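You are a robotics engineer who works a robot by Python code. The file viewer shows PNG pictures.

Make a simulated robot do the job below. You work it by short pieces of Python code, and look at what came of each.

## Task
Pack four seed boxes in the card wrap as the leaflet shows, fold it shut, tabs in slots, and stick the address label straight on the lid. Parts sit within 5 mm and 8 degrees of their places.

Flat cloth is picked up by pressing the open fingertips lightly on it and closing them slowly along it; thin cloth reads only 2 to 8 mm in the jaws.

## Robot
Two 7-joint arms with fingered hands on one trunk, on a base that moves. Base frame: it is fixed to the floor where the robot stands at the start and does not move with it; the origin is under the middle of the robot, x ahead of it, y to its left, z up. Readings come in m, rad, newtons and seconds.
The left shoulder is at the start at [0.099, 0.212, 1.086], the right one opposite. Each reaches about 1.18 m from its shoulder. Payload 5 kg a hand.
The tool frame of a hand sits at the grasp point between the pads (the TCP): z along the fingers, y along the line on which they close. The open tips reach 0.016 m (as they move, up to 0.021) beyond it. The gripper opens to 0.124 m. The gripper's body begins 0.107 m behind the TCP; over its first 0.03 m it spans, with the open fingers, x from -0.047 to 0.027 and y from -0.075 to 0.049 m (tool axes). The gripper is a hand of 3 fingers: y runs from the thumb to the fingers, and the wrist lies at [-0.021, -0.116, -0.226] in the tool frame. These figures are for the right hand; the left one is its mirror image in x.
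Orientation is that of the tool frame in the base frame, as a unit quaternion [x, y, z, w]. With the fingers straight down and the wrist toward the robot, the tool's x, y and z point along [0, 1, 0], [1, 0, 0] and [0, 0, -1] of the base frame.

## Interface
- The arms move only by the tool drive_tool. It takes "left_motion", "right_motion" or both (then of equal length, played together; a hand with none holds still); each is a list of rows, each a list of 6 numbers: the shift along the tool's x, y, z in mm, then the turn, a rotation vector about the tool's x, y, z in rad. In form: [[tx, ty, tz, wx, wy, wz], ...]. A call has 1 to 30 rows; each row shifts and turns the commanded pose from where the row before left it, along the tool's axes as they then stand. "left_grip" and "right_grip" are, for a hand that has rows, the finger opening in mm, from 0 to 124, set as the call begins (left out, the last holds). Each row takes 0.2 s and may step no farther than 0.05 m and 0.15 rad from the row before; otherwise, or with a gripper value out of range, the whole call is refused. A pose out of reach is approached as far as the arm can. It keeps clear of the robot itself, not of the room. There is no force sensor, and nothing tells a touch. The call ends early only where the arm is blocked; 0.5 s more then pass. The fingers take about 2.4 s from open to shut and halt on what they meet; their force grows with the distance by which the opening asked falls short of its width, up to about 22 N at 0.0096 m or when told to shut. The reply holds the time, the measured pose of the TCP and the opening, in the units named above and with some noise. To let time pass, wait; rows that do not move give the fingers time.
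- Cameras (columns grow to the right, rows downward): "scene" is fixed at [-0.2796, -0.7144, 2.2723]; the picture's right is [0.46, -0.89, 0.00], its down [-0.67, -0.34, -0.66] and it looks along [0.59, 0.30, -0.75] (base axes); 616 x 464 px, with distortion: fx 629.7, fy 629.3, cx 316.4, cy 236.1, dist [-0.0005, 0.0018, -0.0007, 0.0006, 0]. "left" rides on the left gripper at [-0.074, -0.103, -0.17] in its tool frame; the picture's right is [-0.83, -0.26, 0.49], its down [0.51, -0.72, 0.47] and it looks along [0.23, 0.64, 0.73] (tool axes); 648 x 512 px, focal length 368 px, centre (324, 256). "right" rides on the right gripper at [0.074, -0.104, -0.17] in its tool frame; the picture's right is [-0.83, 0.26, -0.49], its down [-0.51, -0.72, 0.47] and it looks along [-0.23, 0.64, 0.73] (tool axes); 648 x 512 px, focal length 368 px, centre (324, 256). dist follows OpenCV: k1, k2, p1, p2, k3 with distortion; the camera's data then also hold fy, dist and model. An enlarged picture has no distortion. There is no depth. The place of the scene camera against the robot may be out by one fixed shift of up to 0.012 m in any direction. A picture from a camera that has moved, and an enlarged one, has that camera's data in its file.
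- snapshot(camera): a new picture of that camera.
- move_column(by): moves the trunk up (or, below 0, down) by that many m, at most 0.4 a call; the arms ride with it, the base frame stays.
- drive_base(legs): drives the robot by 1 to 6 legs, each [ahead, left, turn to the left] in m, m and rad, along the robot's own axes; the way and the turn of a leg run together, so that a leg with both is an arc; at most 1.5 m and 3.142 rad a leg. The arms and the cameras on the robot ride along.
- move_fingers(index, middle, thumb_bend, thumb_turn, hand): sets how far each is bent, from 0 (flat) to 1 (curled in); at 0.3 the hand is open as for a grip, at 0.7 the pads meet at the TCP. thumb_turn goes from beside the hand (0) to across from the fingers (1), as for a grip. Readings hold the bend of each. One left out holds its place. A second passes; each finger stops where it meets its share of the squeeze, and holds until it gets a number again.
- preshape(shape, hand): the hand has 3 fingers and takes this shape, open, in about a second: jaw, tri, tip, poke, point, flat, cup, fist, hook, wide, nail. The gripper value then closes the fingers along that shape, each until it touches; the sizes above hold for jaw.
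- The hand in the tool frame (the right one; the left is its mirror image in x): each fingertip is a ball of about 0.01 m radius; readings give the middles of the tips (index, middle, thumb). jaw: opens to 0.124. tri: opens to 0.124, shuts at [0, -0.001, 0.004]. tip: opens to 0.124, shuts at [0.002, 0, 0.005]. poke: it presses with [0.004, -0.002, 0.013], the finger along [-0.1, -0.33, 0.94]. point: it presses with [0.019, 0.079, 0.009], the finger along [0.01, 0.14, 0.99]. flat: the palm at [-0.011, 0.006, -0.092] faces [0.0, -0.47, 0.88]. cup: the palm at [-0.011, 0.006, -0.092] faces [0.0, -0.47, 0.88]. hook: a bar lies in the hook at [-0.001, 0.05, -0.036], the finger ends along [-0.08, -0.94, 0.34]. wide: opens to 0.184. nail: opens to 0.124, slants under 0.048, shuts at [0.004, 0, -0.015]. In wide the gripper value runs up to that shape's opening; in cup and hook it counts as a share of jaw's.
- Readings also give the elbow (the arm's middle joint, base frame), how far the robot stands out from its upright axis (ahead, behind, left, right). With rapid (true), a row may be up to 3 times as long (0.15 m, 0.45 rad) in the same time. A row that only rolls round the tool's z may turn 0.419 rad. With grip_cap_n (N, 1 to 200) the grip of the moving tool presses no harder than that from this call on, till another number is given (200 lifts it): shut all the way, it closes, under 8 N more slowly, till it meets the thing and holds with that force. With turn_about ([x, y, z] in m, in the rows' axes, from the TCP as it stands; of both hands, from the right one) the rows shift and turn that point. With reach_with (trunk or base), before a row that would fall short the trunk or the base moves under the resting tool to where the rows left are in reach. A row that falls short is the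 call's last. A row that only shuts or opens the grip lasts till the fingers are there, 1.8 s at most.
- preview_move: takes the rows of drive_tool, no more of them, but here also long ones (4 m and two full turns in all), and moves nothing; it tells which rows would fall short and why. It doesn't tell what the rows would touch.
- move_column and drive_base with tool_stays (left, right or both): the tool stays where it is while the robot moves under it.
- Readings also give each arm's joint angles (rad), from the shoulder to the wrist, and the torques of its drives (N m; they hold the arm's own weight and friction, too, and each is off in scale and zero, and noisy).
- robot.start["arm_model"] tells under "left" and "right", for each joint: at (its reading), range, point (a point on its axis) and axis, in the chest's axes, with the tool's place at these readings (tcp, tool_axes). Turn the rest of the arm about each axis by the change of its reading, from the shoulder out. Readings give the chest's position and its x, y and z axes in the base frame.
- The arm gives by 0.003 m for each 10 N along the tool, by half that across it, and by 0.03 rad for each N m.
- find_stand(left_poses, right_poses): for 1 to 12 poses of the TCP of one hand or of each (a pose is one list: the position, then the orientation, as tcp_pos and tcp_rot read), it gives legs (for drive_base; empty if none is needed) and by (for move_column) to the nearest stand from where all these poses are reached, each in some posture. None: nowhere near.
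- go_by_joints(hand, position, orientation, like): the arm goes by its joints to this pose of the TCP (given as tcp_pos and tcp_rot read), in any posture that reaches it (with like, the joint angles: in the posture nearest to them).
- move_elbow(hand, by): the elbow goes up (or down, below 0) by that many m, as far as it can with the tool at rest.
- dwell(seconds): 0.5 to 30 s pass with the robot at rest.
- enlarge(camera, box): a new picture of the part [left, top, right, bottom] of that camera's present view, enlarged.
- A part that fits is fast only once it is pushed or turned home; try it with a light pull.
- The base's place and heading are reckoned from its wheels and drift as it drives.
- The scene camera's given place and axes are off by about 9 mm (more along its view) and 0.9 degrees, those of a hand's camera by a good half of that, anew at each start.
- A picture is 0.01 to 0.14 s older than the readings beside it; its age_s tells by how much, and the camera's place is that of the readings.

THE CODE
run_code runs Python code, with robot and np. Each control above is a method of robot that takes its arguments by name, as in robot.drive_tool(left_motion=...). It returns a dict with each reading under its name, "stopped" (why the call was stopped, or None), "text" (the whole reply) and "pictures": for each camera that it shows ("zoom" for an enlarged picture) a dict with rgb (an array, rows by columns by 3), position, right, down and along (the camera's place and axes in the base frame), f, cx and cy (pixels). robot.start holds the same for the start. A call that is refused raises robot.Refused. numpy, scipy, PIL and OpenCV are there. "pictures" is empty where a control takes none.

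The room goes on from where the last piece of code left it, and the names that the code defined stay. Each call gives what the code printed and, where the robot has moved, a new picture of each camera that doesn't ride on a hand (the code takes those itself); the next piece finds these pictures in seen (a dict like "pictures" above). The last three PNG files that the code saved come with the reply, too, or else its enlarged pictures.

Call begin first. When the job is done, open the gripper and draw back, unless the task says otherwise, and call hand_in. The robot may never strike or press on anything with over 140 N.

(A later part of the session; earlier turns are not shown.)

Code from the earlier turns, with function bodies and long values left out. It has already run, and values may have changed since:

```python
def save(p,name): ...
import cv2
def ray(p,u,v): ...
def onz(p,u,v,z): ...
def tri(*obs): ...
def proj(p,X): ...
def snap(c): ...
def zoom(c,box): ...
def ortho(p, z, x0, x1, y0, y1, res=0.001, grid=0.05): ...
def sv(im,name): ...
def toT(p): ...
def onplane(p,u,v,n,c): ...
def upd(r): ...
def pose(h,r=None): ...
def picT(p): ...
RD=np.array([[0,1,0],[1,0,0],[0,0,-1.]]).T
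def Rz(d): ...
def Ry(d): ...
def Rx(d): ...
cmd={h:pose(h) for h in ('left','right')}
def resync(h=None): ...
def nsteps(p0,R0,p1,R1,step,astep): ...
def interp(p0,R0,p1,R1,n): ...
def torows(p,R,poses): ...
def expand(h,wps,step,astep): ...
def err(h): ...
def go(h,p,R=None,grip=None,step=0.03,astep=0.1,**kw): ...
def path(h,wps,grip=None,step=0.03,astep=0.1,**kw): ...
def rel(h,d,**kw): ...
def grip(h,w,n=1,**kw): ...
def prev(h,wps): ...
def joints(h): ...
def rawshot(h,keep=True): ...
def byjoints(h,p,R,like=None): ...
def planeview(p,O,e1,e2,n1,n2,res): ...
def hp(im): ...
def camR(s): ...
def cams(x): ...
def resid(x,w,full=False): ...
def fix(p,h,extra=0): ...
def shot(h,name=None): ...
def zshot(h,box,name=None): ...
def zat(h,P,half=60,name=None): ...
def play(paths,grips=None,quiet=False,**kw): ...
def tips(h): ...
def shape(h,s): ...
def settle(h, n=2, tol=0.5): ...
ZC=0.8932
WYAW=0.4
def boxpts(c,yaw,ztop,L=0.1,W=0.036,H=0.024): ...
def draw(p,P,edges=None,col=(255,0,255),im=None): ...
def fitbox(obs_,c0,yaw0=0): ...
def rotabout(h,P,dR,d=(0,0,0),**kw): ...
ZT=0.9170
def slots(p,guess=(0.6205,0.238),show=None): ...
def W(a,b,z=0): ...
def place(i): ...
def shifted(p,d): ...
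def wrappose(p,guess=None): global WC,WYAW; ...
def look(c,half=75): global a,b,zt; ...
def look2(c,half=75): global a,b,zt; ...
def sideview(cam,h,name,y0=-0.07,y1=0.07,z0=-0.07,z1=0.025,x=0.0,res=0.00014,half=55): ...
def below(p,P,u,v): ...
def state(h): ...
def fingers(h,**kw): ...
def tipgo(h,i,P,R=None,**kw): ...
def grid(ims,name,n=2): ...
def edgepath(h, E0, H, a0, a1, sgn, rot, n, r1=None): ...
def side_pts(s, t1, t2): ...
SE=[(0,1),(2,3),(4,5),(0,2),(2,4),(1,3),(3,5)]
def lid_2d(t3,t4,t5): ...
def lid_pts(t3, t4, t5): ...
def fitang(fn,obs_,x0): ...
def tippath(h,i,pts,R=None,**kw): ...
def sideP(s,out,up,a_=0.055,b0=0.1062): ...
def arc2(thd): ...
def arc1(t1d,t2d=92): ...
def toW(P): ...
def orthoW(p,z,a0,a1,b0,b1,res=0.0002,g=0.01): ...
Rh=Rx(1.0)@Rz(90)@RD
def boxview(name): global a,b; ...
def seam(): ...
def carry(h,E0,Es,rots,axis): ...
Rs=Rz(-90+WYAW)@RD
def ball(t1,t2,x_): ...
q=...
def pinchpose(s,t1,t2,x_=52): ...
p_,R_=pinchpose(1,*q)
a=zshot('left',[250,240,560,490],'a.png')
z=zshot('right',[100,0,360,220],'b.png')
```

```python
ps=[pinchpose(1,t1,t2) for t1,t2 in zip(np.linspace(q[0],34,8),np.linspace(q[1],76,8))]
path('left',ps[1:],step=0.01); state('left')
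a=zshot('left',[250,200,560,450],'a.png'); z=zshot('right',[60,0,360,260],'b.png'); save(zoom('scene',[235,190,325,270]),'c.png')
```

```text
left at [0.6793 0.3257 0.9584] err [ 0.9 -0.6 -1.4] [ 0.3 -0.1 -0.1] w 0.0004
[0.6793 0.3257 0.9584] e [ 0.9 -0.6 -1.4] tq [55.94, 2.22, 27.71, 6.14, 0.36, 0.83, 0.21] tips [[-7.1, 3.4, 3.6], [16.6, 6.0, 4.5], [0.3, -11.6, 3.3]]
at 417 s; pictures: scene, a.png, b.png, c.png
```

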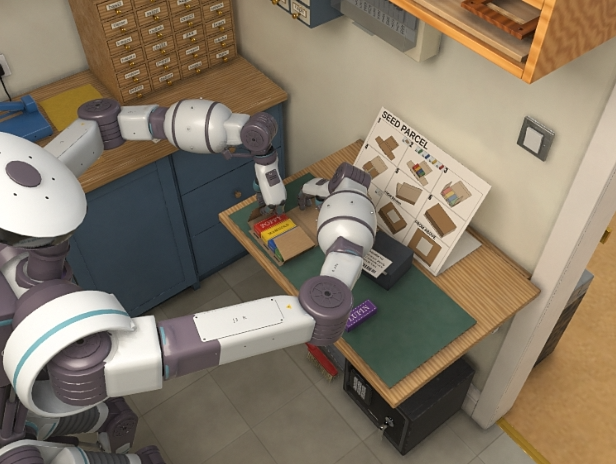

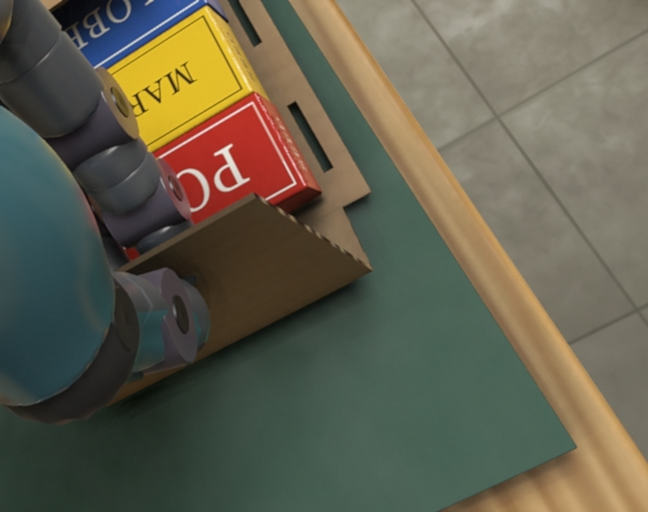

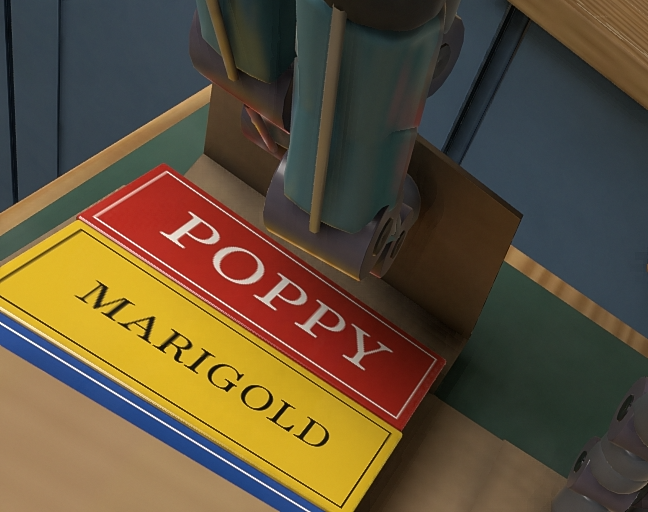

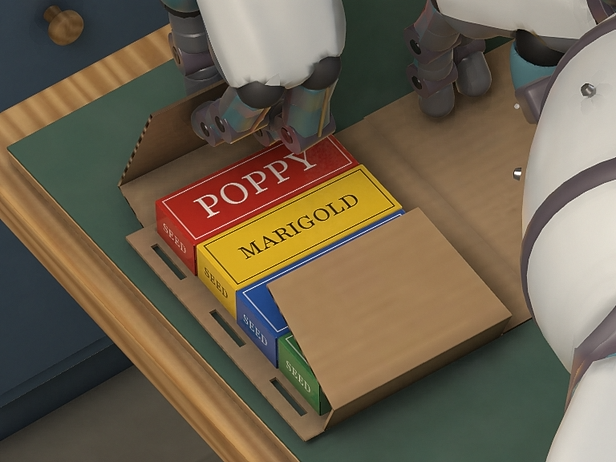

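```python
print('red top corners',toW(tri((a,300,186),(z,165,164))[0]),toW(tri((a,255,92),(z,76,217))[0]))
print('h2 near',toW(tri((a,372,269),(z,202,155))[0]))
print('strip corner on card plane',toW(onz(a,371,191,ZC)))
print(toW(onz(z,446,361,ZT)),toW(onz(z,165,164,ZT)))
```

```text
red top corners [0.0099 0.0728 0.9236] [0.0081 0.0378 0.9222]
h2 near [0.0045 0.104  0.9084]
strip corner on card plane [-0.007   0.08    0.8932]
[0.1078 0.0757 0.917 ] [0.006  0.0804 0.917 ]
at 417 s; pictures: none, as the robot has not moved
```

```python
path('left',ps[-2::-1],step=0.01); grip('left',40,n=4,grip_cap_n=200); upd(robot.dwell(seconds=0.5))
rel('left',[0.02,0.0,0.06],step=0.015)
rel('right',[0,0,0.03],step=0.01)
go('right',[0.74,0.12,1.03],Rz(70)@RD)
Rf=Rz(0)@Ry(-35)@RD
print(prev('right',[([0.60,0.15,1.03],Rz(30)@RD),([0.60,0.24,1.0],Rf),([0.645,0.262,0.935],Rf)]))
path('right',[([0.60,0.13,1.03],Rz(30)@RD),([0.58,0.22,1.0],Rf)]); joints('right')
shape('right','poke'); upd(robot.dwell(seconds=2.0)); state('right')
b=shot('right','a.png'); a=shot('left','b.png'); wrappose(zat('left',[0.63,0.245,0.9],90))
```

```text
left at [0.6789 0.3571 0.9501] err [-0.2 -0.2  0.2] [ 0.2 -0.1  0.1] w 0.0004
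left at [0.6799 0.3573 0.9495] err [ 0.8  0.  -0.4] [ 0.3 -0.2  0.1] w 0.0421
left at [0.6992 0.3557 1.0096] err [ 0.1 -1.6 -0.3] [0.4 0.  0.1] w 0.0421
right at [0.8062 0.2396 0.9362] err [ 1.2 -0.4 -1.6] [-0.2  0.1 -0.1] w 0.0999
right at [0.743  0.1212 1.0287] err [ 3.   1.2 -1.3] [ 0.2  0.  -0.1] w 0.0999
every row is in reach
right fingertips at the last pose, as now bent (base frame): [[0.749, -0.038, 0.964], [0.738, -0.06, 0.964], [0.654, -0.005, 0.896]]
right at [0.5813 0.222  1.0013] err [1.3 2.  1.3] [ 0.4  0.  -0.2] w 0.1006
right [1.826, 0.457, -1.798, 2.346, 0.037, -1.892, 1.799] elbow [ 0.4843 -0.2186  1.1769]
[0.5813 0.2218 1.0012] e [1.3 1.8 1.2] tq [33.19, 1.32, 14.22, 3.79, -1.4, -0.18, 0.3] tips [[5.2, 1.3, 4.2], [-12.7, -5.3, -57.2], [8.4, -4.4, -50.1]]
wrap [0.6262 0.2464 0.    ] -1.8432421032405295
at 433 s; pictures: scene, a.png, b.png
```

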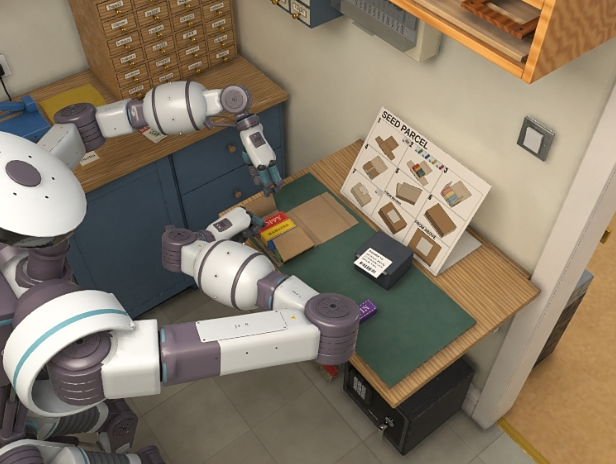

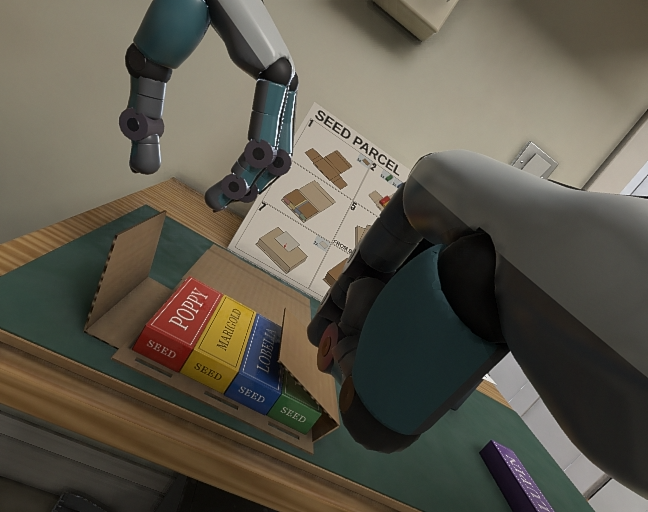

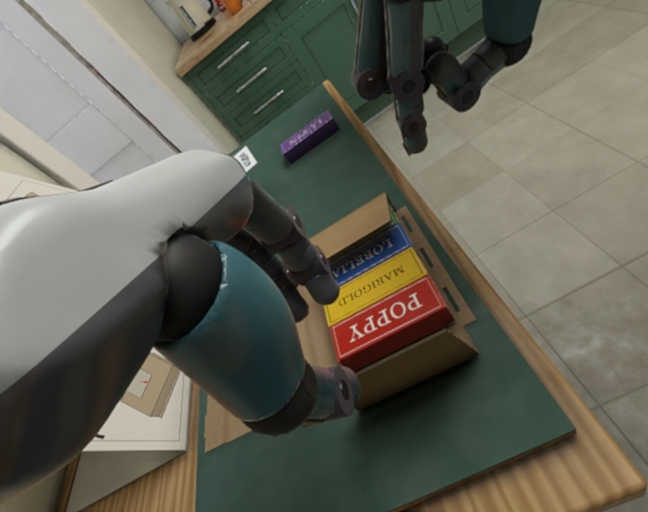

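```python
tippath('right',0,[W(0.024,0.013,0.96),W(0.024,0.013,0.935)],step=0.015); state('right')
for z_ in (0.930,0.928,0.926,0.924):
    tipgo('right',0,W(0.024,0.013,z_),quiet=True); state('right'); print(toW(tips('right')[0]))
b=zshot('right',[80,180,400,433],'a.png'); a=zshot('left',[280,180,560,440],'b.png')
```

```text
right at [0.6493 0.2563 0.9366] err [ 2.2  2.9 -1.1] [ 0.2  0.3 -0. ] w 0.0
[0.6493 0.2563 0.9366] e [ 2.2  2.9 -1.1] tq [35.85, 1.18, 15.36, 3.78, -1.49, -0.14, 0.36] tips [[4.2, 1.2, 3.8], [-12.7, -5.3, -57.2], [8.4, -4.4, -50.1]]
[0.6486 0.2559 0.9324] e [ 1.2  1.5 -0. ] tq [34.97, 1.11, 15.24, 3.78, -1.46, -0.11, 0.29] tips [[4.2, 1.2, 3.8], [-12.7, -5.3, -57.2], [8.4, -4.4, -50.1]]
[0.0251 0.0145 0.93  ]
[0.6482 0.2569 0.9304] e [ 0.8  2.5 -0. ] tq [35.48, 1.22, 15.27, 3.69, -1.41, -0.15, 0.35] tips [[4.2, 1.2, 3.8], [-12.7, -5.3, -57.2], [8.4, -4.4, -50.1]]
[0.0247 0.0155 0.928 ]
[0.6492 0.258  0.9289] e [1.8 3.6 0.5] tq [35.07, 0.72, 15.06, 4.05, -1.03, -0.09, 0.25] tips [[4.2, 1.2, 3.8], [-12.7, -5.3, -57.2], [8.4, -4.4, -50.1]]
[0.0257 0.0167 0.9265]
[0.6488 0.2559 0.9276] e [1.4 1.5 1.2] tq [34.04, 0.7, 13.8, 3.77, -0.8, -0.14, 0.29] tips [[4.2, 1.2, 3.8], [-12.7, -5.3, -57.2], [8.4, -4.4, -50.1]]
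[0.0253 0.0145 0.9252]
at 437 s; pictures: scene, a.png, b.png
```

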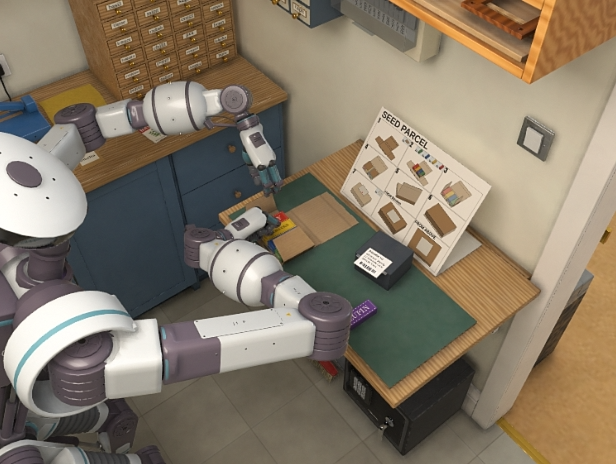

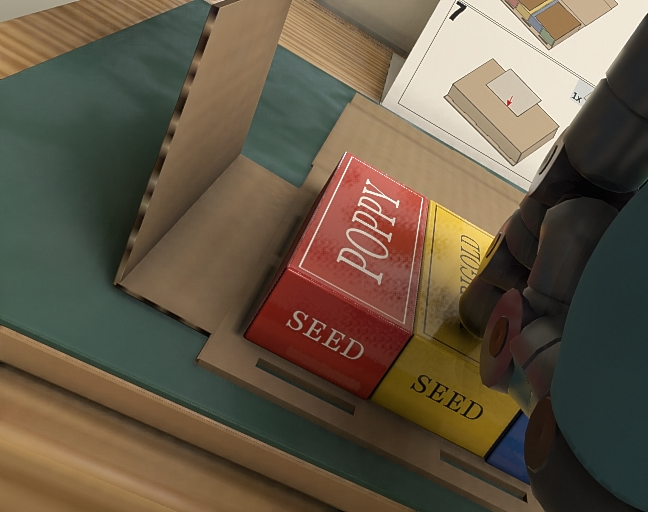

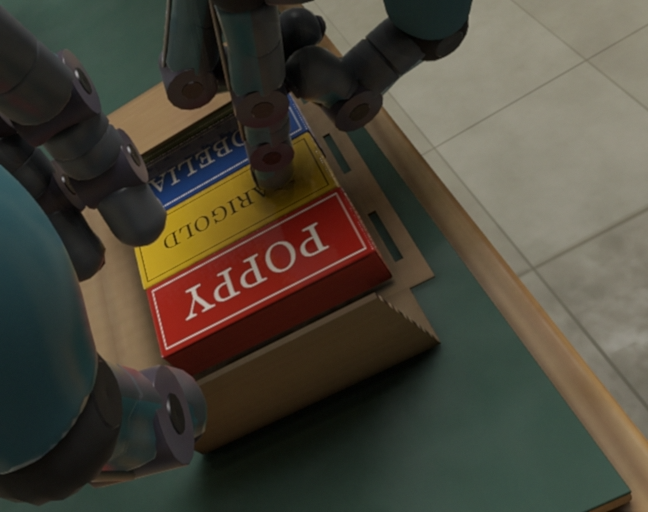

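```python
rel('right',[0,0,-0.0015],quiet=True); state('right')
wrappose(a) if False else None
q=fitang(lambda *t:side_pts(1,*t),[(a,4,(377,294)),(a,2,(440,343)),(b,4,(214,5)),(b,2,(116,286)),(b,3,(241,153))],[8,80])
def pinchpose(s,t1,t2,x_=54,a_=0.078):
    t1r,ab=np.radians([t1,t1+t2]); P=sideP(s,26.2*(np.cos(t1r)-1)+x_*np.cos(ab),26.2*np.sin(t1r)+x_*np.sin(ab),a_=a_)
    R=Rz(-90*s+WYAW)@Ry(t1+t2-90)@RD
    return P-R@[0.002*s,-0.002,0.004],R
p_,R_=pinchpose(1,*q)
path('left',[(p_+[0,0.001,0.04],R_),(p_+[0,0.001,0],R_)],step=0.012)
r=grip('left',0,grip_cap_n=15); upd(robot.dwell(seconds=1.0)); state('left')
ps=[pinchpose(1,t1,t2) for t1,t2 in zip(np.linspace(q[0],38,8),np.linspace(q[1],79,8))]
path('left',ps[1:],step=0.01); state('left'); state('right')
b=zshot('right',[80,150,400,403],'a.png'); a=zshot('left',[280,180,600,440],'b.png')
```

```text
[0.6487 0.2575 0.9282] e [1.3 3.1 3.3] tq [33.0, 0.73, 13.38, 3.76, -0.38, 0.22, 0.21] tips [[4.0, 1.7, 3.8], [-12.7, -5.3, -57.2], [8.4, -4.4, -50.1]]
angles [ 2.0063 79.4594] res mm [-0.8  0.2  0.1  0.4 -0.3  0.2 -1.8 -2.4 -3.1 -1.1]
left at [0.7061 0.3567 0.9496] err [ 0.3 -1.  -1.5] [-0.1 -0.2  0.1] w 0.0421
left at [0.7053 0.3562 0.9501] err [-0.4 -1.5 -1. ] [-0.1 -0.2 -0. ] w 0.0001
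[0.7055 0.356  0.9502] e [-0.2 -1.7 -0.9] tq [53.0, 6.65, 25.65, 7.75, 0.74, 0.71, 0.5] tips [[-9.1, 3.6, 5.6], [16.2, 4.8, 5.3], [0.3, -12.3, 3.1]]
left at [0.7043 0.3161 0.958 ] err [-0.2 -0.3 -1.4] [ 0.  -0.4  0. ] w 0.0001
[0.7043 0.3161 0.958 ] e [-0.2 -0.3 -1.4] tq [57.78, 1.04, 27.36, 5.38, 0.16, 0.49, 0.25] tips [[-9.1, 3.6, 5.6], [16.2, 4.8, 5.3], [0.3, -12.3, 3.1]]
[0.6484 0.257  0.9293] e [1.  2.6 4.4] tq [29.36, 1.91, 9.6, 2.97, 1.07, 0.35, -0.05] tips [[6.0, -6.9, 0.6], [-12.7, -5.3, -57.2], [8.2, -3.4, -50.4]]
at 446 s; pictures: scene, a.png, b.png
```

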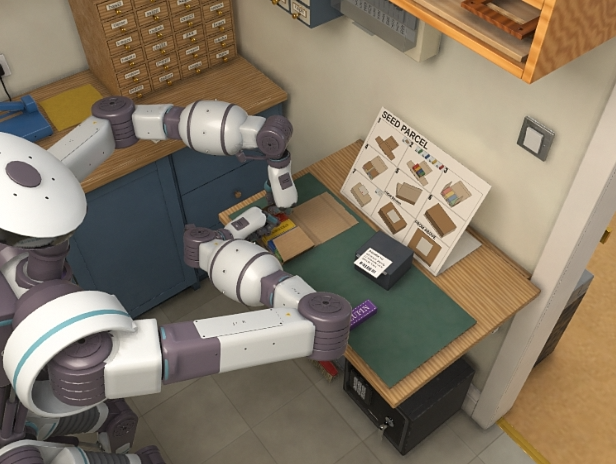

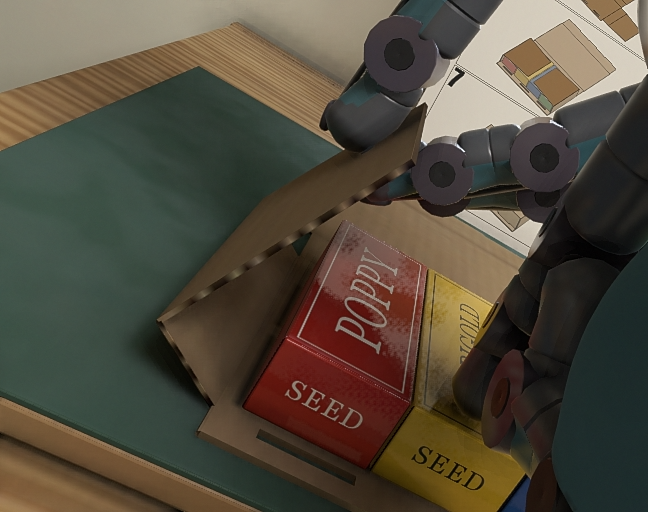

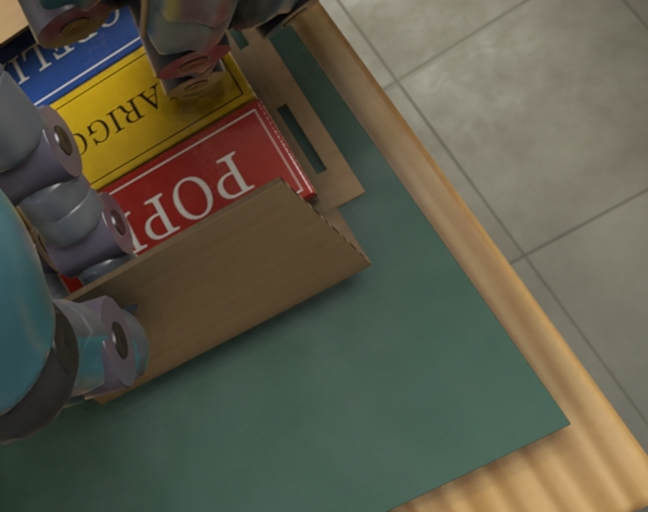

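```python
print('strip corner',toW(tri((a,365,192),(b,199,431))[0]))
print('h2 near',toW(tri((a,371,264),(b,158,321))[0]),'tip near',toW(tri((a,281,179),(b,416,162))[0]))
print('red top',toW(tri((a,257,98),(b,412,403))[0]), 'finger',toW(tips('right')[0]))
q=fitang(lambda *t:side_pts(1,*t),[(a,4,(281,179)),(a,2,(371,264)),(b,4,(416,162)),(b,2,(158,321))],[30,80])
```

```text
strip corner [-0.0098  0.0785  0.8923]
h2 near [0.0012 0.1002 0.9066] tip near [0.0092 0.0675 0.9717]
red top [0.0045 0.0353 0.9169] finger [0.0164 0.0172 0.9249]
angles [36.6938 81.8348] res mm [-2.  -0.9 -1.1  1.  -1.6 -0.8 -1.3 -3.8]
at 446 s; pictures: none, as the robot has not moved
```

```python
ps=[pinchpose(1,t1,t2) for t1,t2 in zip(np.linspace(38,62,7),np.linspace(79,76,7))]
path('left',ps[1:],step=0.01); upd(robot.dwell(seconds=1.5)); state('left'); state('right')
b=zshot('right',[80,150,400,403],'a.png'); a=zshot('left',[280,180,600,440],'b.png')
```

```text
left at [0.7037 0.2913 0.9516] err [ 0.  -0.5 -1.4] [-0.1 -0.2  0.1] w 0.0001
[0.7037 0.2911 0.9514] e [ 0.  -0.7 -1.6] tq [62.74, 0.18, 26.43, 3.51, -0.66, 0.48, -0.1] tips [[-9.1, 3.6, 5.6], [16.2, 4.8, 5.3], [-1.0, -13.1, 2.6]]
[0.6497 0.2581 0.9303] e [2.3 3.8 5.4] tq [28.16, 1.2, 9.06, 4.13, 1.47, 0.36, -0.07] tips [[5.3, -6.7, 0.7], [-12.7, -5.3, -57.2], [8.2, -3.4, -50.4]]
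at 449 s; pictures: scene, a.png, b.png
```

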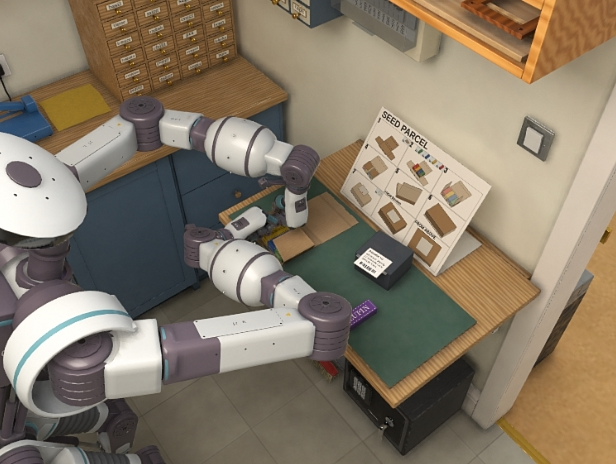

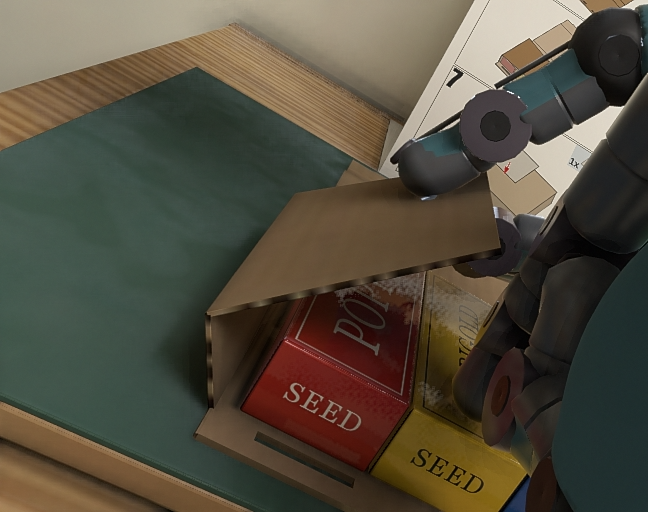

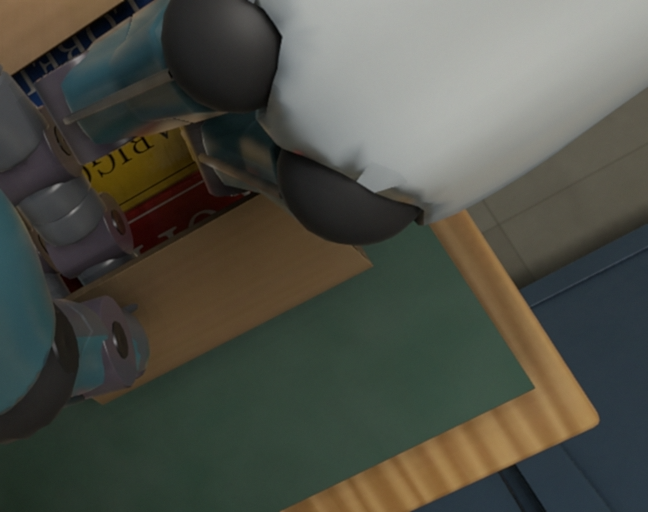

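```python
ps=[pinchpose(1,t1,t2) for t1,t2 in zip(np.linspace(62,33,6),np.linspace(76,78,6))]
path('left',ps[1:],step=0.01); grip('left',36,n=4,grip_cap_n=200); upd(robot.dwell(seconds=0.5))
p_,R_=cmd['left']; go('left',p_-R_[:,2]*0.045,step=0.015)
go('left',[0.70,0.36,1.04],Rz(-90)@RD,grip=124); upd(robot.dwell(seconds=0.5))
rel('right',[0,0,0.012],step=0.004); upd(robot.dwell(seconds=0.5)); state('right')
b=zshot('right',[80,170,400,423],'a.png'); a=zshot('left',[260,130,600,440],'b.png')
```

```text
left at [0.7035 0.321  0.9592] err [-1.2 -2.2 -1. ] [ 0.  -0.3 -0. ] w 0.0001
left at [0.7035 0.3219 0.9594] err [-1.2 -1.3 -0.8] [ 0.1 -0.1  0. ] w 0.0364
left at [0.7021 0.3076 1.0004] err [-2.   0.5 -1.8] [ 0.1 -0.3 -0.1] w 0.0364
left at [0.6985 0.3577 1.0383] err [-1.5 -2.3 -1.7] [-0.2 -0.3 -0.1] w 0.1094
right at [0.6502 0.2573 0.9366] err [ 2.8  2.9 -0.3] [ 0.2  0.2 -0.4] w 0.0
[0.6503 0.2574 0.937 ] e [2.9 3.  0.1] tq [35.31, 0.86, 15.51, 3.79, -1.43, -0.18, 0.35] tips [[4.4, 0.5, 3.7], [-12.7, -5.3, -57.2], [8.2, -3.4, -50.4]]
at 458 s; pictures: scene, a.png, b.png
```

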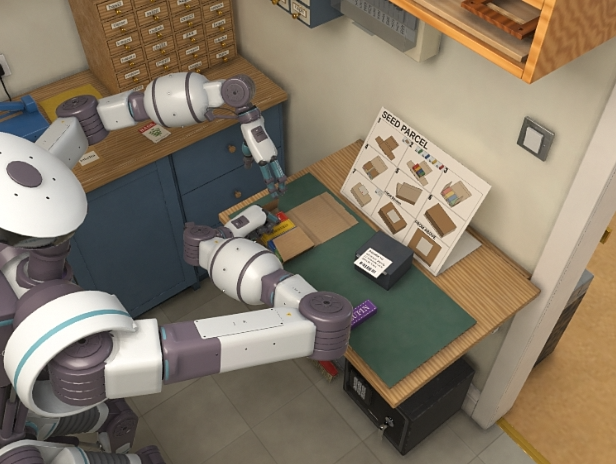

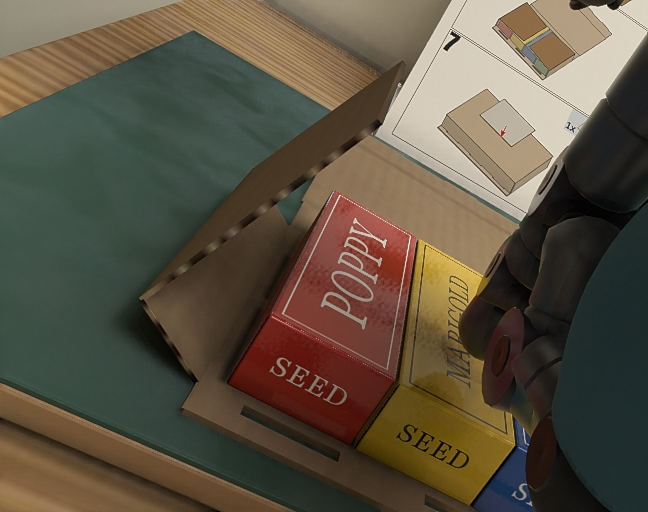

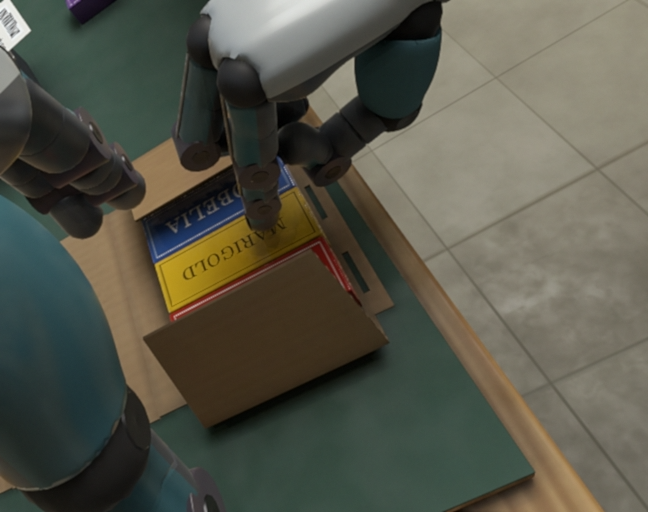

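```python
rel('right',[-0.02,-0.005,0.03],step=0.015)
path('right',[([0.60,0.16,1.03],Rz(30)@RD),([0.70,0.13,1.04],Rz(70)@RD)])
shape('right','jaw'); upd(robot.dwell(seconds=1.5))
go('left',[0.68,0.38,1.04],Rz(-90)@RD,grip=124)
path('right',[([0.805,0.24,1.0],Rh),([0.805,0.24,0.925],Rh)],grip=100); state('right')
for z_ in (0.914,0.911,0.909,0.9078):
    go('right',[0.805,0.24,z_],quiet=True)
state('right')
fingers('left',index=0.95,middle=0.95); upd(robot.dwell(seconds=4)); fingers('left',index=0.95,middle=0.95); upd(robot.dwell(seconds=2)); state('left')
a=zat('left',[0.66,0.27,0.9],100,'a.png'); wrappose(a); b=zshot('right',[60,0,360,260],'b.png')
```

```text
right at [0.6276 0.2519 0.9646] err [ 0.2  2.5 -2.3] [ 0.3  0.2 -0.2] w 0.0
right at [0.7013 0.1337 1.0391] err [ 1.3  3.7 -0.9] [ 0.2 -0.1  0.1] w 0.0
left at [0.6741 0.3799 1.0398] err [-5.9 -0.1 -0.2] [-0.2 -0.2  0.1] w 0.117
right at [0.8065 0.2399 0.922 ] err [ 1.5 -0.1 -3. ] [ 0.1 -0.1  0.1] w 0.1002
[0.8065 0.2399 0.922 ] e [ 1.5 -0.1 -3. ] tq [47.49, 1.71, 15.96, 1.43, 1.26, 0.96, 0.28] tips [[8.9, 58.4, 4.8], [-15.9, 59.9, 4.6], [-0.2, -60.4, 3.3]]
[0.8066 0.2427 0.9075] e [ 1.6  2.7 -0.3] tq [42.33, 1.45, 12.2, 1.18, 0.69, 0.31, 0.17] tips [[8.9, 58.4, 4.8], [-16.5, 59.9, 4.9], [-0.4, -60.9, 4.5]]
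[0.676  0.3778 1.0402] e [-4.  -2.2  0.2] tq [50.17, 6.02, 27.16, 4.68, 0.59, 0.79, 0.1] tips [[-8.7, -15.0, -60.1], [13.0, -14.4, -58.9], [0.3, -72.9, 2.3]]
wrap [0.6229 0.2456 0.    ] -1.5733209697138757
at 483 s; pictures: scene, a.png, b.png
```

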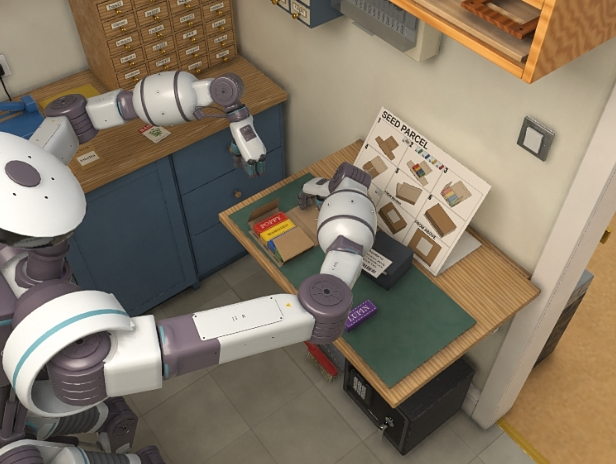

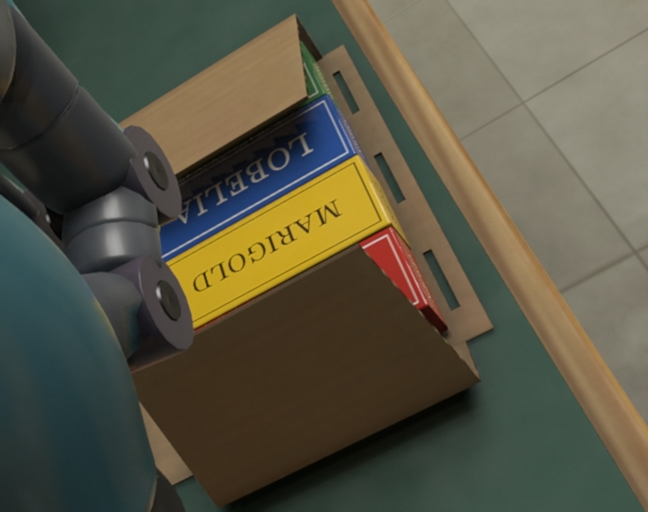

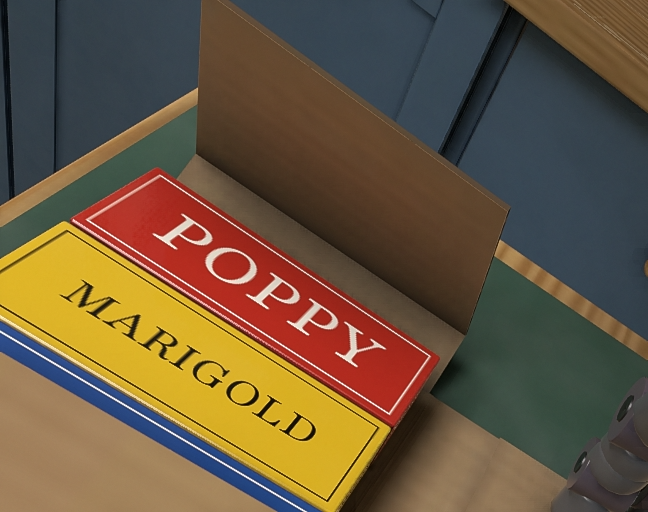

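```python
q=fitang(lambda *t:side_pts(1,*t),[(a,4,(360,245)),(a,2,(479,379)),(a,3,(221,508)),(b,5,(508,210)),(b,3,(465,335)),(b,2,(196,153))],[30,80])
Rs=Rz(-90+WYAW)@RD
tippath('left',2,[sideP(1,35,90),sideP(1,25,35),sideP(1,20,14)],Rs,step=0.012); state('left'); print(toW(tips('left')[2]))
ims=[]
for o,up in ((7,13.5),(0,15),(-7,17),(-13,17.5)):
    tippath('left',2,[sideP(1,o,up)],step=0.003,quiet=True); state('left'); print(toW(tips('left')[2]))
    z=zshot('left',[190,250,520,512]); ims.append(cv2.resize(np.asarray(z['rgb']).astype(np.uint8),(648,512)))
grid(ims,'a.png'); b=zshot('right',[0,30,340,300],'b.png')
```

```text
angles [30.188  81.4541] res mm [-0.   1.   0.7  1.2 -1.6  0.6 -2.8 -1.1 -2.6 -1.3 -3.2 -1.7]
left at [0.6783 0.2969 0.9065] err [-0.7 -0.4 -2.3] [0.1 0.  0.1] w 0.0698
[0.6783 0.2969 0.9065] e [-0.7 -0.4 -2.3] tq [52.19, 6.26, 26.38, 7.68, 0.61, 1.0, 0.39] tips [[-9.6, -13.9, -59.4], [13.0, -14.4, -58.9], [0.3, -72.9, 2.3]]
[0.0541 0.1258 0.9043]
[0.6778 0.2838 0.9064] e [-0.9 -0.6 -1.9] tq [53.29, 3.79, 26.53, 6.52, 0.82, 0.81, 0.44] tips [[-7.5, -15.2, -58.9], [13.0, -14.4, -58.9], [0.2, -74.1, 0.6]]
[0.0539 0.1138 0.9058]
[0.6782 0.2776 0.9083] e [-0.4  1.4  0.2] tq [52.34, 2.19, 24.85, 8.4, 0.78, 1.27, 0.41] tips [[-7.5, -15.2, -58.9], [13.0, -14.4, -58.9], [-0.2, -78.1, 0.3]]
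[0.054  0.1116 0.9085]
[0.6782 0.2646 0.9116] e [-0.5 -0.5  1.8] tq [51.37, 1.26, 24.76, 7.73, 0.63, 1.53, 0.28] tips [[-7.5, -15.2, -58.9], [13.0, -14.4, -58.9], [-2.8, -80.1, 0.2]]
[0.0516 0.1006 0.9119]
[0.6799 0.2574 0.9123] e [-1.1  0.3  2.1] tq [49.85, 0.37, 23.78, 6.58, 0.6, 1.55, 0.16] tips [[-8.2, -15.0, -60.2], [13.0, -14.4, -58.9], [-2.8, -80.7, -0.6]]
[0.0534 0.0941 0.9138]
at 491 s; pictures: scene, a.png, b.png
```

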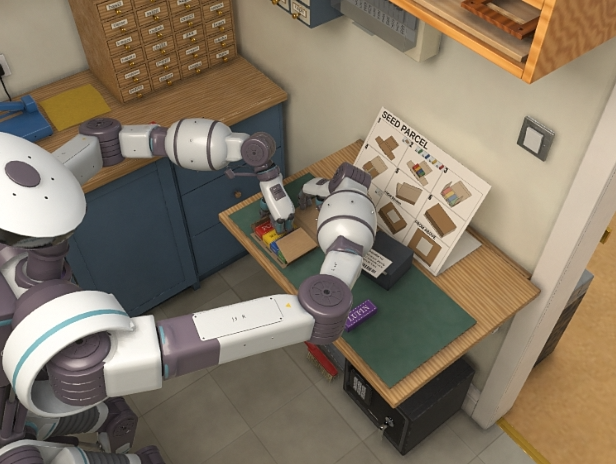

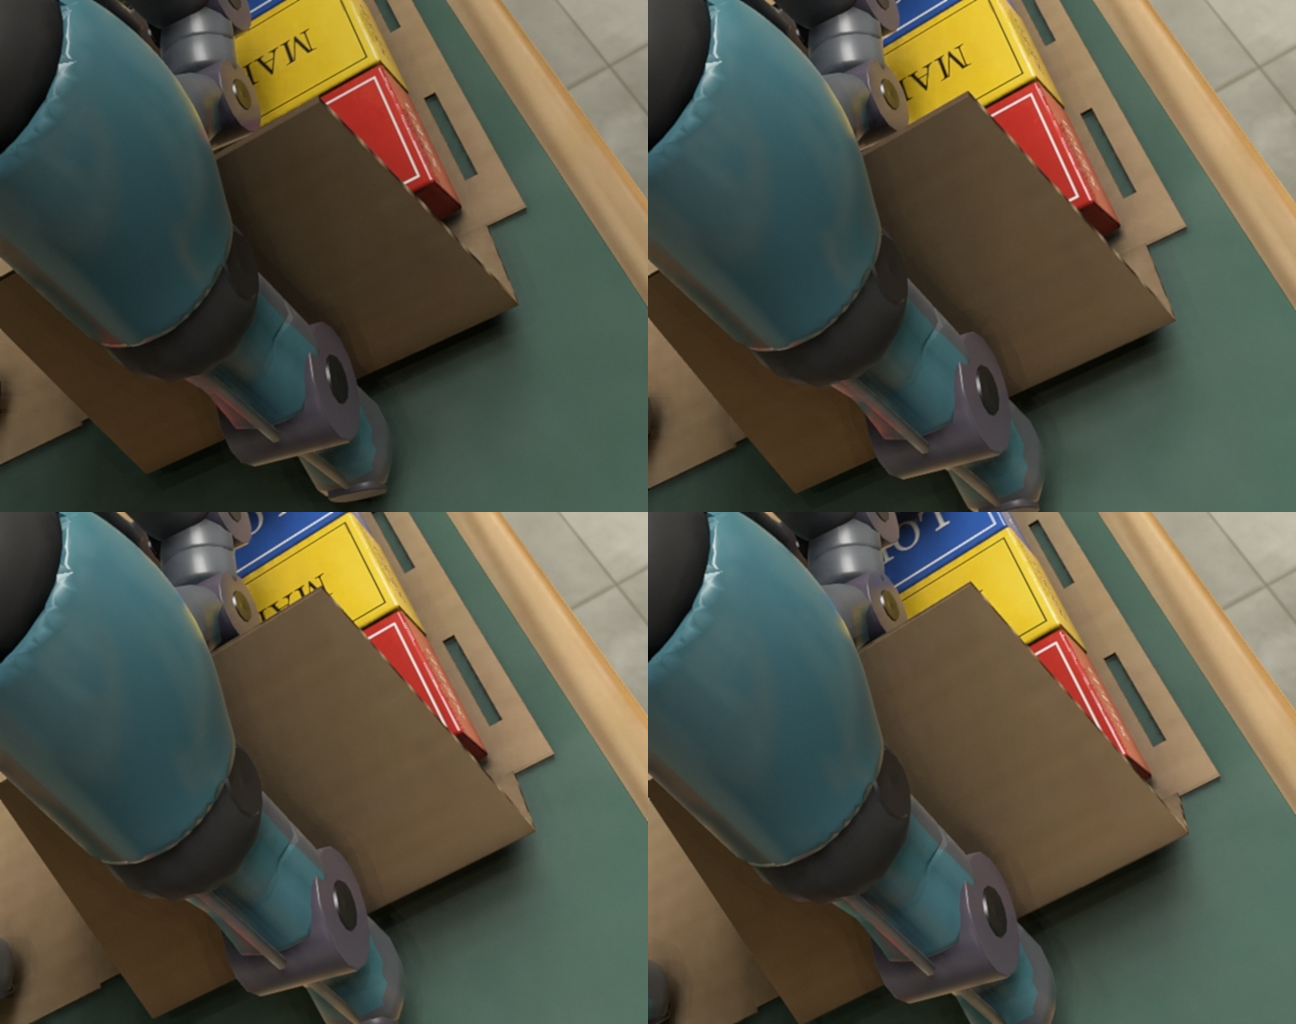

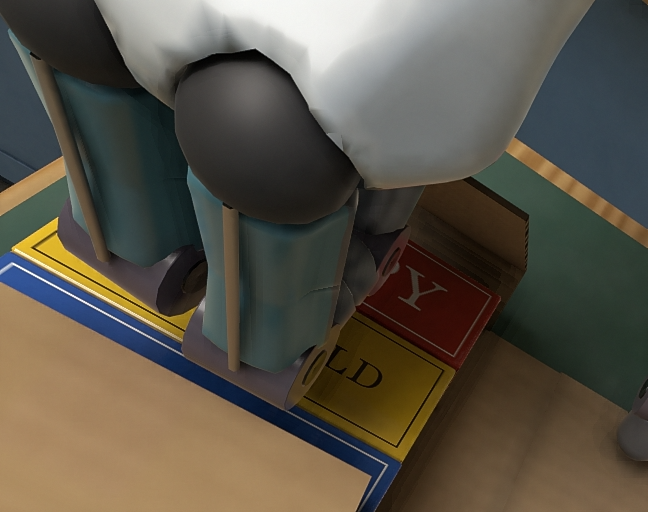

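```python
print(toW(onz(z,571,264,ZC)))
tippath('left',2,[sideP(1,0,17),sideP(1,15,17),sideP(1,30,40),sideP(1,40,100)],step=0.008); upd(robot.dwell(seconds=0.5))
go('left',[0.68,0.37,1.03],Rz(-85)@RD); upd(robot.dwell(seconds=0.5))
a=zat('left',[0.66,0.26,0.9],100,'a.png'); wrappose(a); b=zshot('right',[0,0,360,290],'b.png'); state('right')
```

```text
[-0.0067  0.069   0.8932]
left at [0.6825 0.3087 0.9916] err [ 0.1 -0.7 -0.3] [ 0.  -0.1  0.1] w 0.0696
left at [0.6809 0.3688 1.0265] err [ 0.9 -1.2 -3.5] [-0.  -0.4  0.2] w 0.0695
wrap [0.6269 0.2341 0.    ] 0.8296132732586722
[0.8066 0.2423 0.9073] e [ 1.6  2.3 -0.5] tq [43.19, 0.9, 12.88, 0.93, 0.86, 0.45, 0.23] tips [[8.9, 58.4, 4.8], [-16.4, 59.2, 4.8], [-0.8, -60.5, 3.4]]
at 497 s; pictures: scene, a.png, b.png
```

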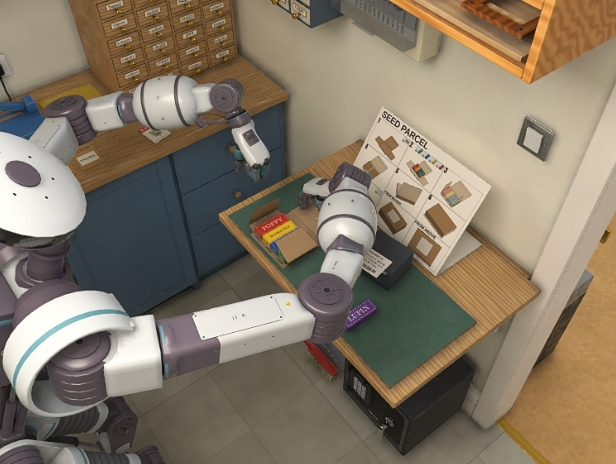

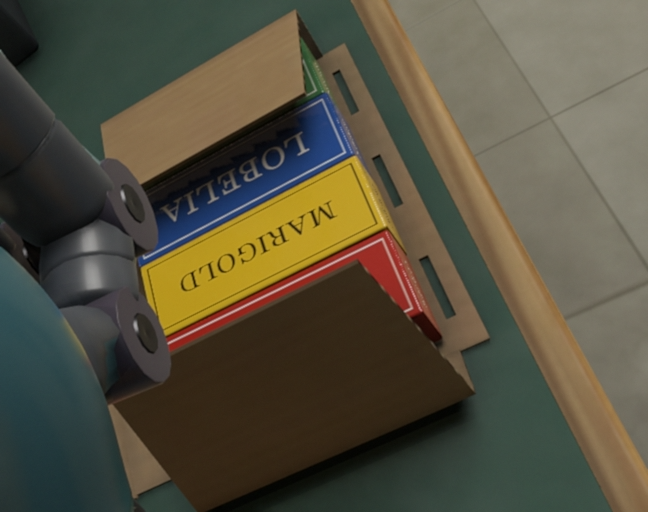

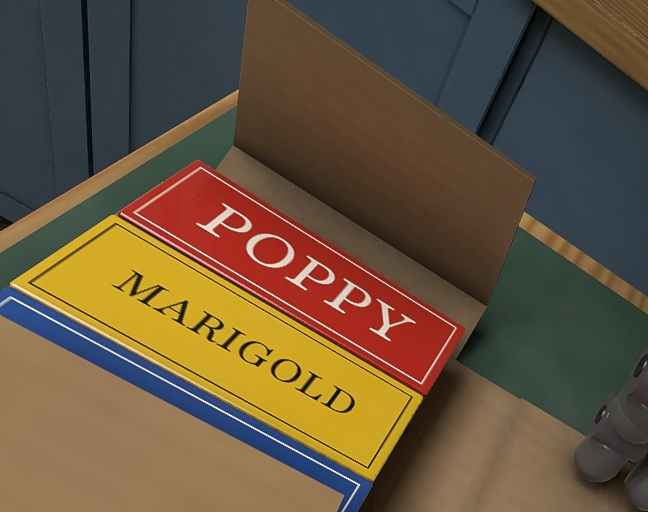

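```python
q=fitang(lambda *t:side_pts(1,*t),[(a,4,(358,262)),(a,2,(474,392)),(b,5,(534,179)),(b,3,(486,305)),(b,2,(233,146))],[30,80])
rel('right',[0,0,-0.001],quiet=True); state('right')
go('left',[0.68,0.37,1.06],Rz(-90)@Ry(-12)@RD)
fingers('left',index=0.08,middle=0.08); upd(robot.dwell(seconds=4)); state('left')
Rs=Rz(-90+WYAW)@Ry(-12)@RD
tippath('left',2,[sideP(1,35,90),sideP(1,25,35),sideP(1,20,14.5)],Rs,step=0.012); state('left'); print(toW(tips('left')[2]),tips('left'))
ims=[]
for o,up in ((7,14),(0,16.5),(-7,18.5),(-13,19)):
    tippath('left',2,[sideP(1,o,up)],step=0.003,quiet=True); state('left'); print(toW(tips('left')[2]))
    z=zshot('left',[190,250,520,512]); ims.append(cv2.resize(np.asarray(z['rgb']).astype(np.uint8),(648,512)))
grid(ims,'a.png'); b=zshot('right',[0,30,340,300],'b.png')
```

```text
angles [33.0308 71.8564] res mm [-0.2  0.1 -0.4 -0.6  1.1  0.7  0.5  1.7 -0.1  0.7]
[0.8066 0.2423 0.9073] e [1.6 2.3 0.5] tq [42.47, 1.47, 12.99, 1.2, 0.98, 0.59, 0.2] tips [[8.9, 58.4, 4.8], [-16.4, 59.2, 4.8], [-0.8, -60.5, 3.4]]
left at [0.6802 0.3695 1.0587] err [ 0.2 -0.5 -1.3] [ 0.1 -0.4  0.2] w 0.0695
[0.68   0.3694 1.0585] e [ 0.  -0.6 -1.5] tq [48.05, 6.86, 26.07, 5.96, 0.71, 0.97, 0.34] tips [[-11.4, 90.6, -10.4], [15.1, 106.9, -7.8], [0.3, -73.4, 1.6]]
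left at [0.6811 0.29   0.9214] err [ 0.3  0.4 -2.4] [ 0.2 -0.1  0.3] w 0.1671
[0.6811 0.29   0.9214] e [ 0.3  0.4 -2.4] tq [50.07, 6.61, 25.65, 7.04, 0.75, 0.97, 0.36] tips [[-13.3, 107.7, -18.7], [14.2, 117.1, -11.0], [0.4, -71.9, 2.2]]
[0.0551 0.125  0.9045] [[0.6697 0.1882 0.9618]
 [0.6974 0.1779 0.9562]
 [0.6802 0.3599 0.9045]]
[0.6803 0.2771 0.9204] e [-0.5 -1.1 -3.2] tq [52.17, 6.3, 25.13, 7.62, 0.81, 0.98, 0.46] tips [[-13.3, 107.7, -18.7], [14.2, 117.1, -11.0], [-0.1, -73.5, 2.5]]
[0.0536 0.1137 0.903 ]
[0.6819 0.2702 0.9254] e [ 0.4  0.5 -1.3] tq [49.7, 4.49, 24.43, 7.03, 0.9, 1.22, 0.25] tips [[-13.3, 107.7, -18.7], [14.2, 117.1, -11.0], [-0.9, -75.9, 0.5]]
[0.0543 0.1096 0.9099]
[0.6831 0.2606 0.9263] e [ 0.6  0.6 -1. ] tq [50.96, 5.3, 25.72, 6.9, 0.83, 1.34, 0.24] tips [[-13.3, 107.7, -18.7], [14.2, 117.1, -11.0], [-0.9, -75.9, 0.5]]
[0.0555 0.1    0.9108]
[0.6813 0.2527 0.9254] e [-1.3 -1.2 -2.4] tq [50.93, 5.57, 25.55, 8.96, 0.89, 1.1, 0.48] tips [[-13.3, 107.7, -18.7], [14.2, 117.1, -11.0], [0.4, -75.4, 0.8]]
[0.055  0.0915 0.9093]
at 512 s; pictures: scene, a.png, b.png
```

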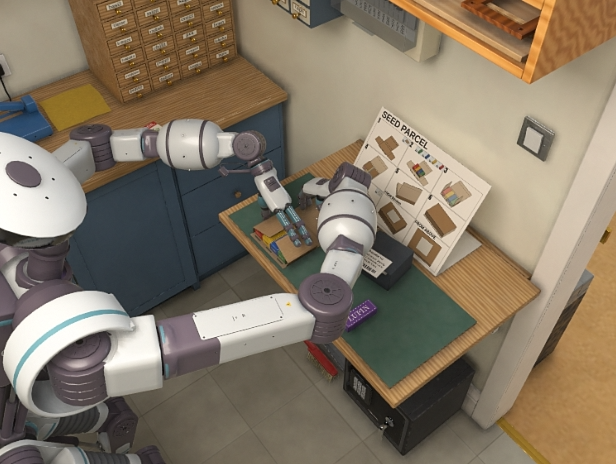

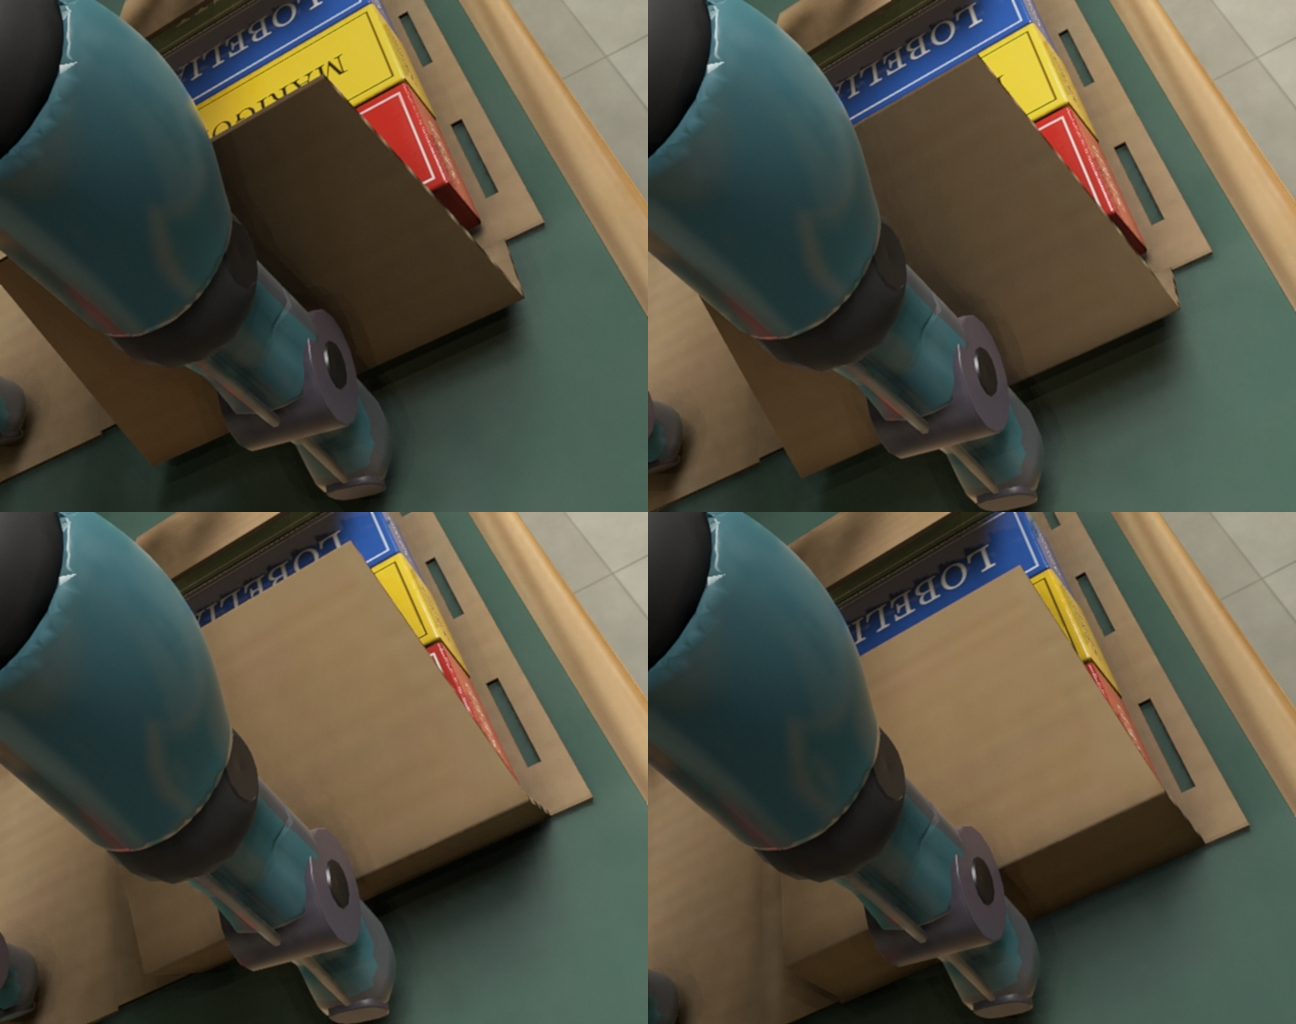

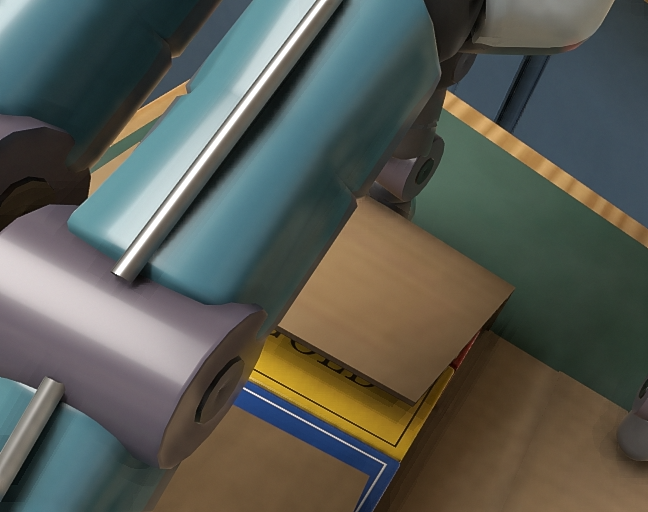

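```python
tippath('left',2,[sideP(1,-16.5,19)],step=0.002,quiet=True); upd(robot.dwell(seconds=1.5)); state('left'); print(toW(tips('left')[2]))
z=zshot('left',[190,250,520,512],'a.png')
tippath('left',2,[sideP(1,5,20),sideP(1,20,60)],step=0.008)
go('left',[0.66,0.38,1.04],Rz(-70)@RD); upd(robot.dwell(seconds=0.5))
a=zat('left',[0.67,0.24,0.91],95,'b.png'); wrappose(a); b=zshot('right',[0,60,340,460],'c.png')
```

```text
[0.6823 0.251  0.9261] e [ 1.1  0.1 -1.9] tq [52.7, 4.8, 26.06, 7.92, 0.97, 1.04, 0.59] tips [[-13.3, 107.7, -18.7], [14.2, 117.1, -11.0], [-0.2, -74.2, 1.4]]
[0.0552 0.0885 0.9096]
left at [0.68   0.2865 0.9682] err [-1.3 -2.2 -1.1] [ 0.2 -0.2  0.3] w 0.1676
left at [0.6574 0.3799 1.0361] err [-2.6 -0.1 -3.9] [ 0.2 -0.2  0.1] w 0.1675
wrap [0.6262 0.2345 0.    ] 0.7586776078673843
at 518 s; pictures: scene, a.png, b.png, c.png
```

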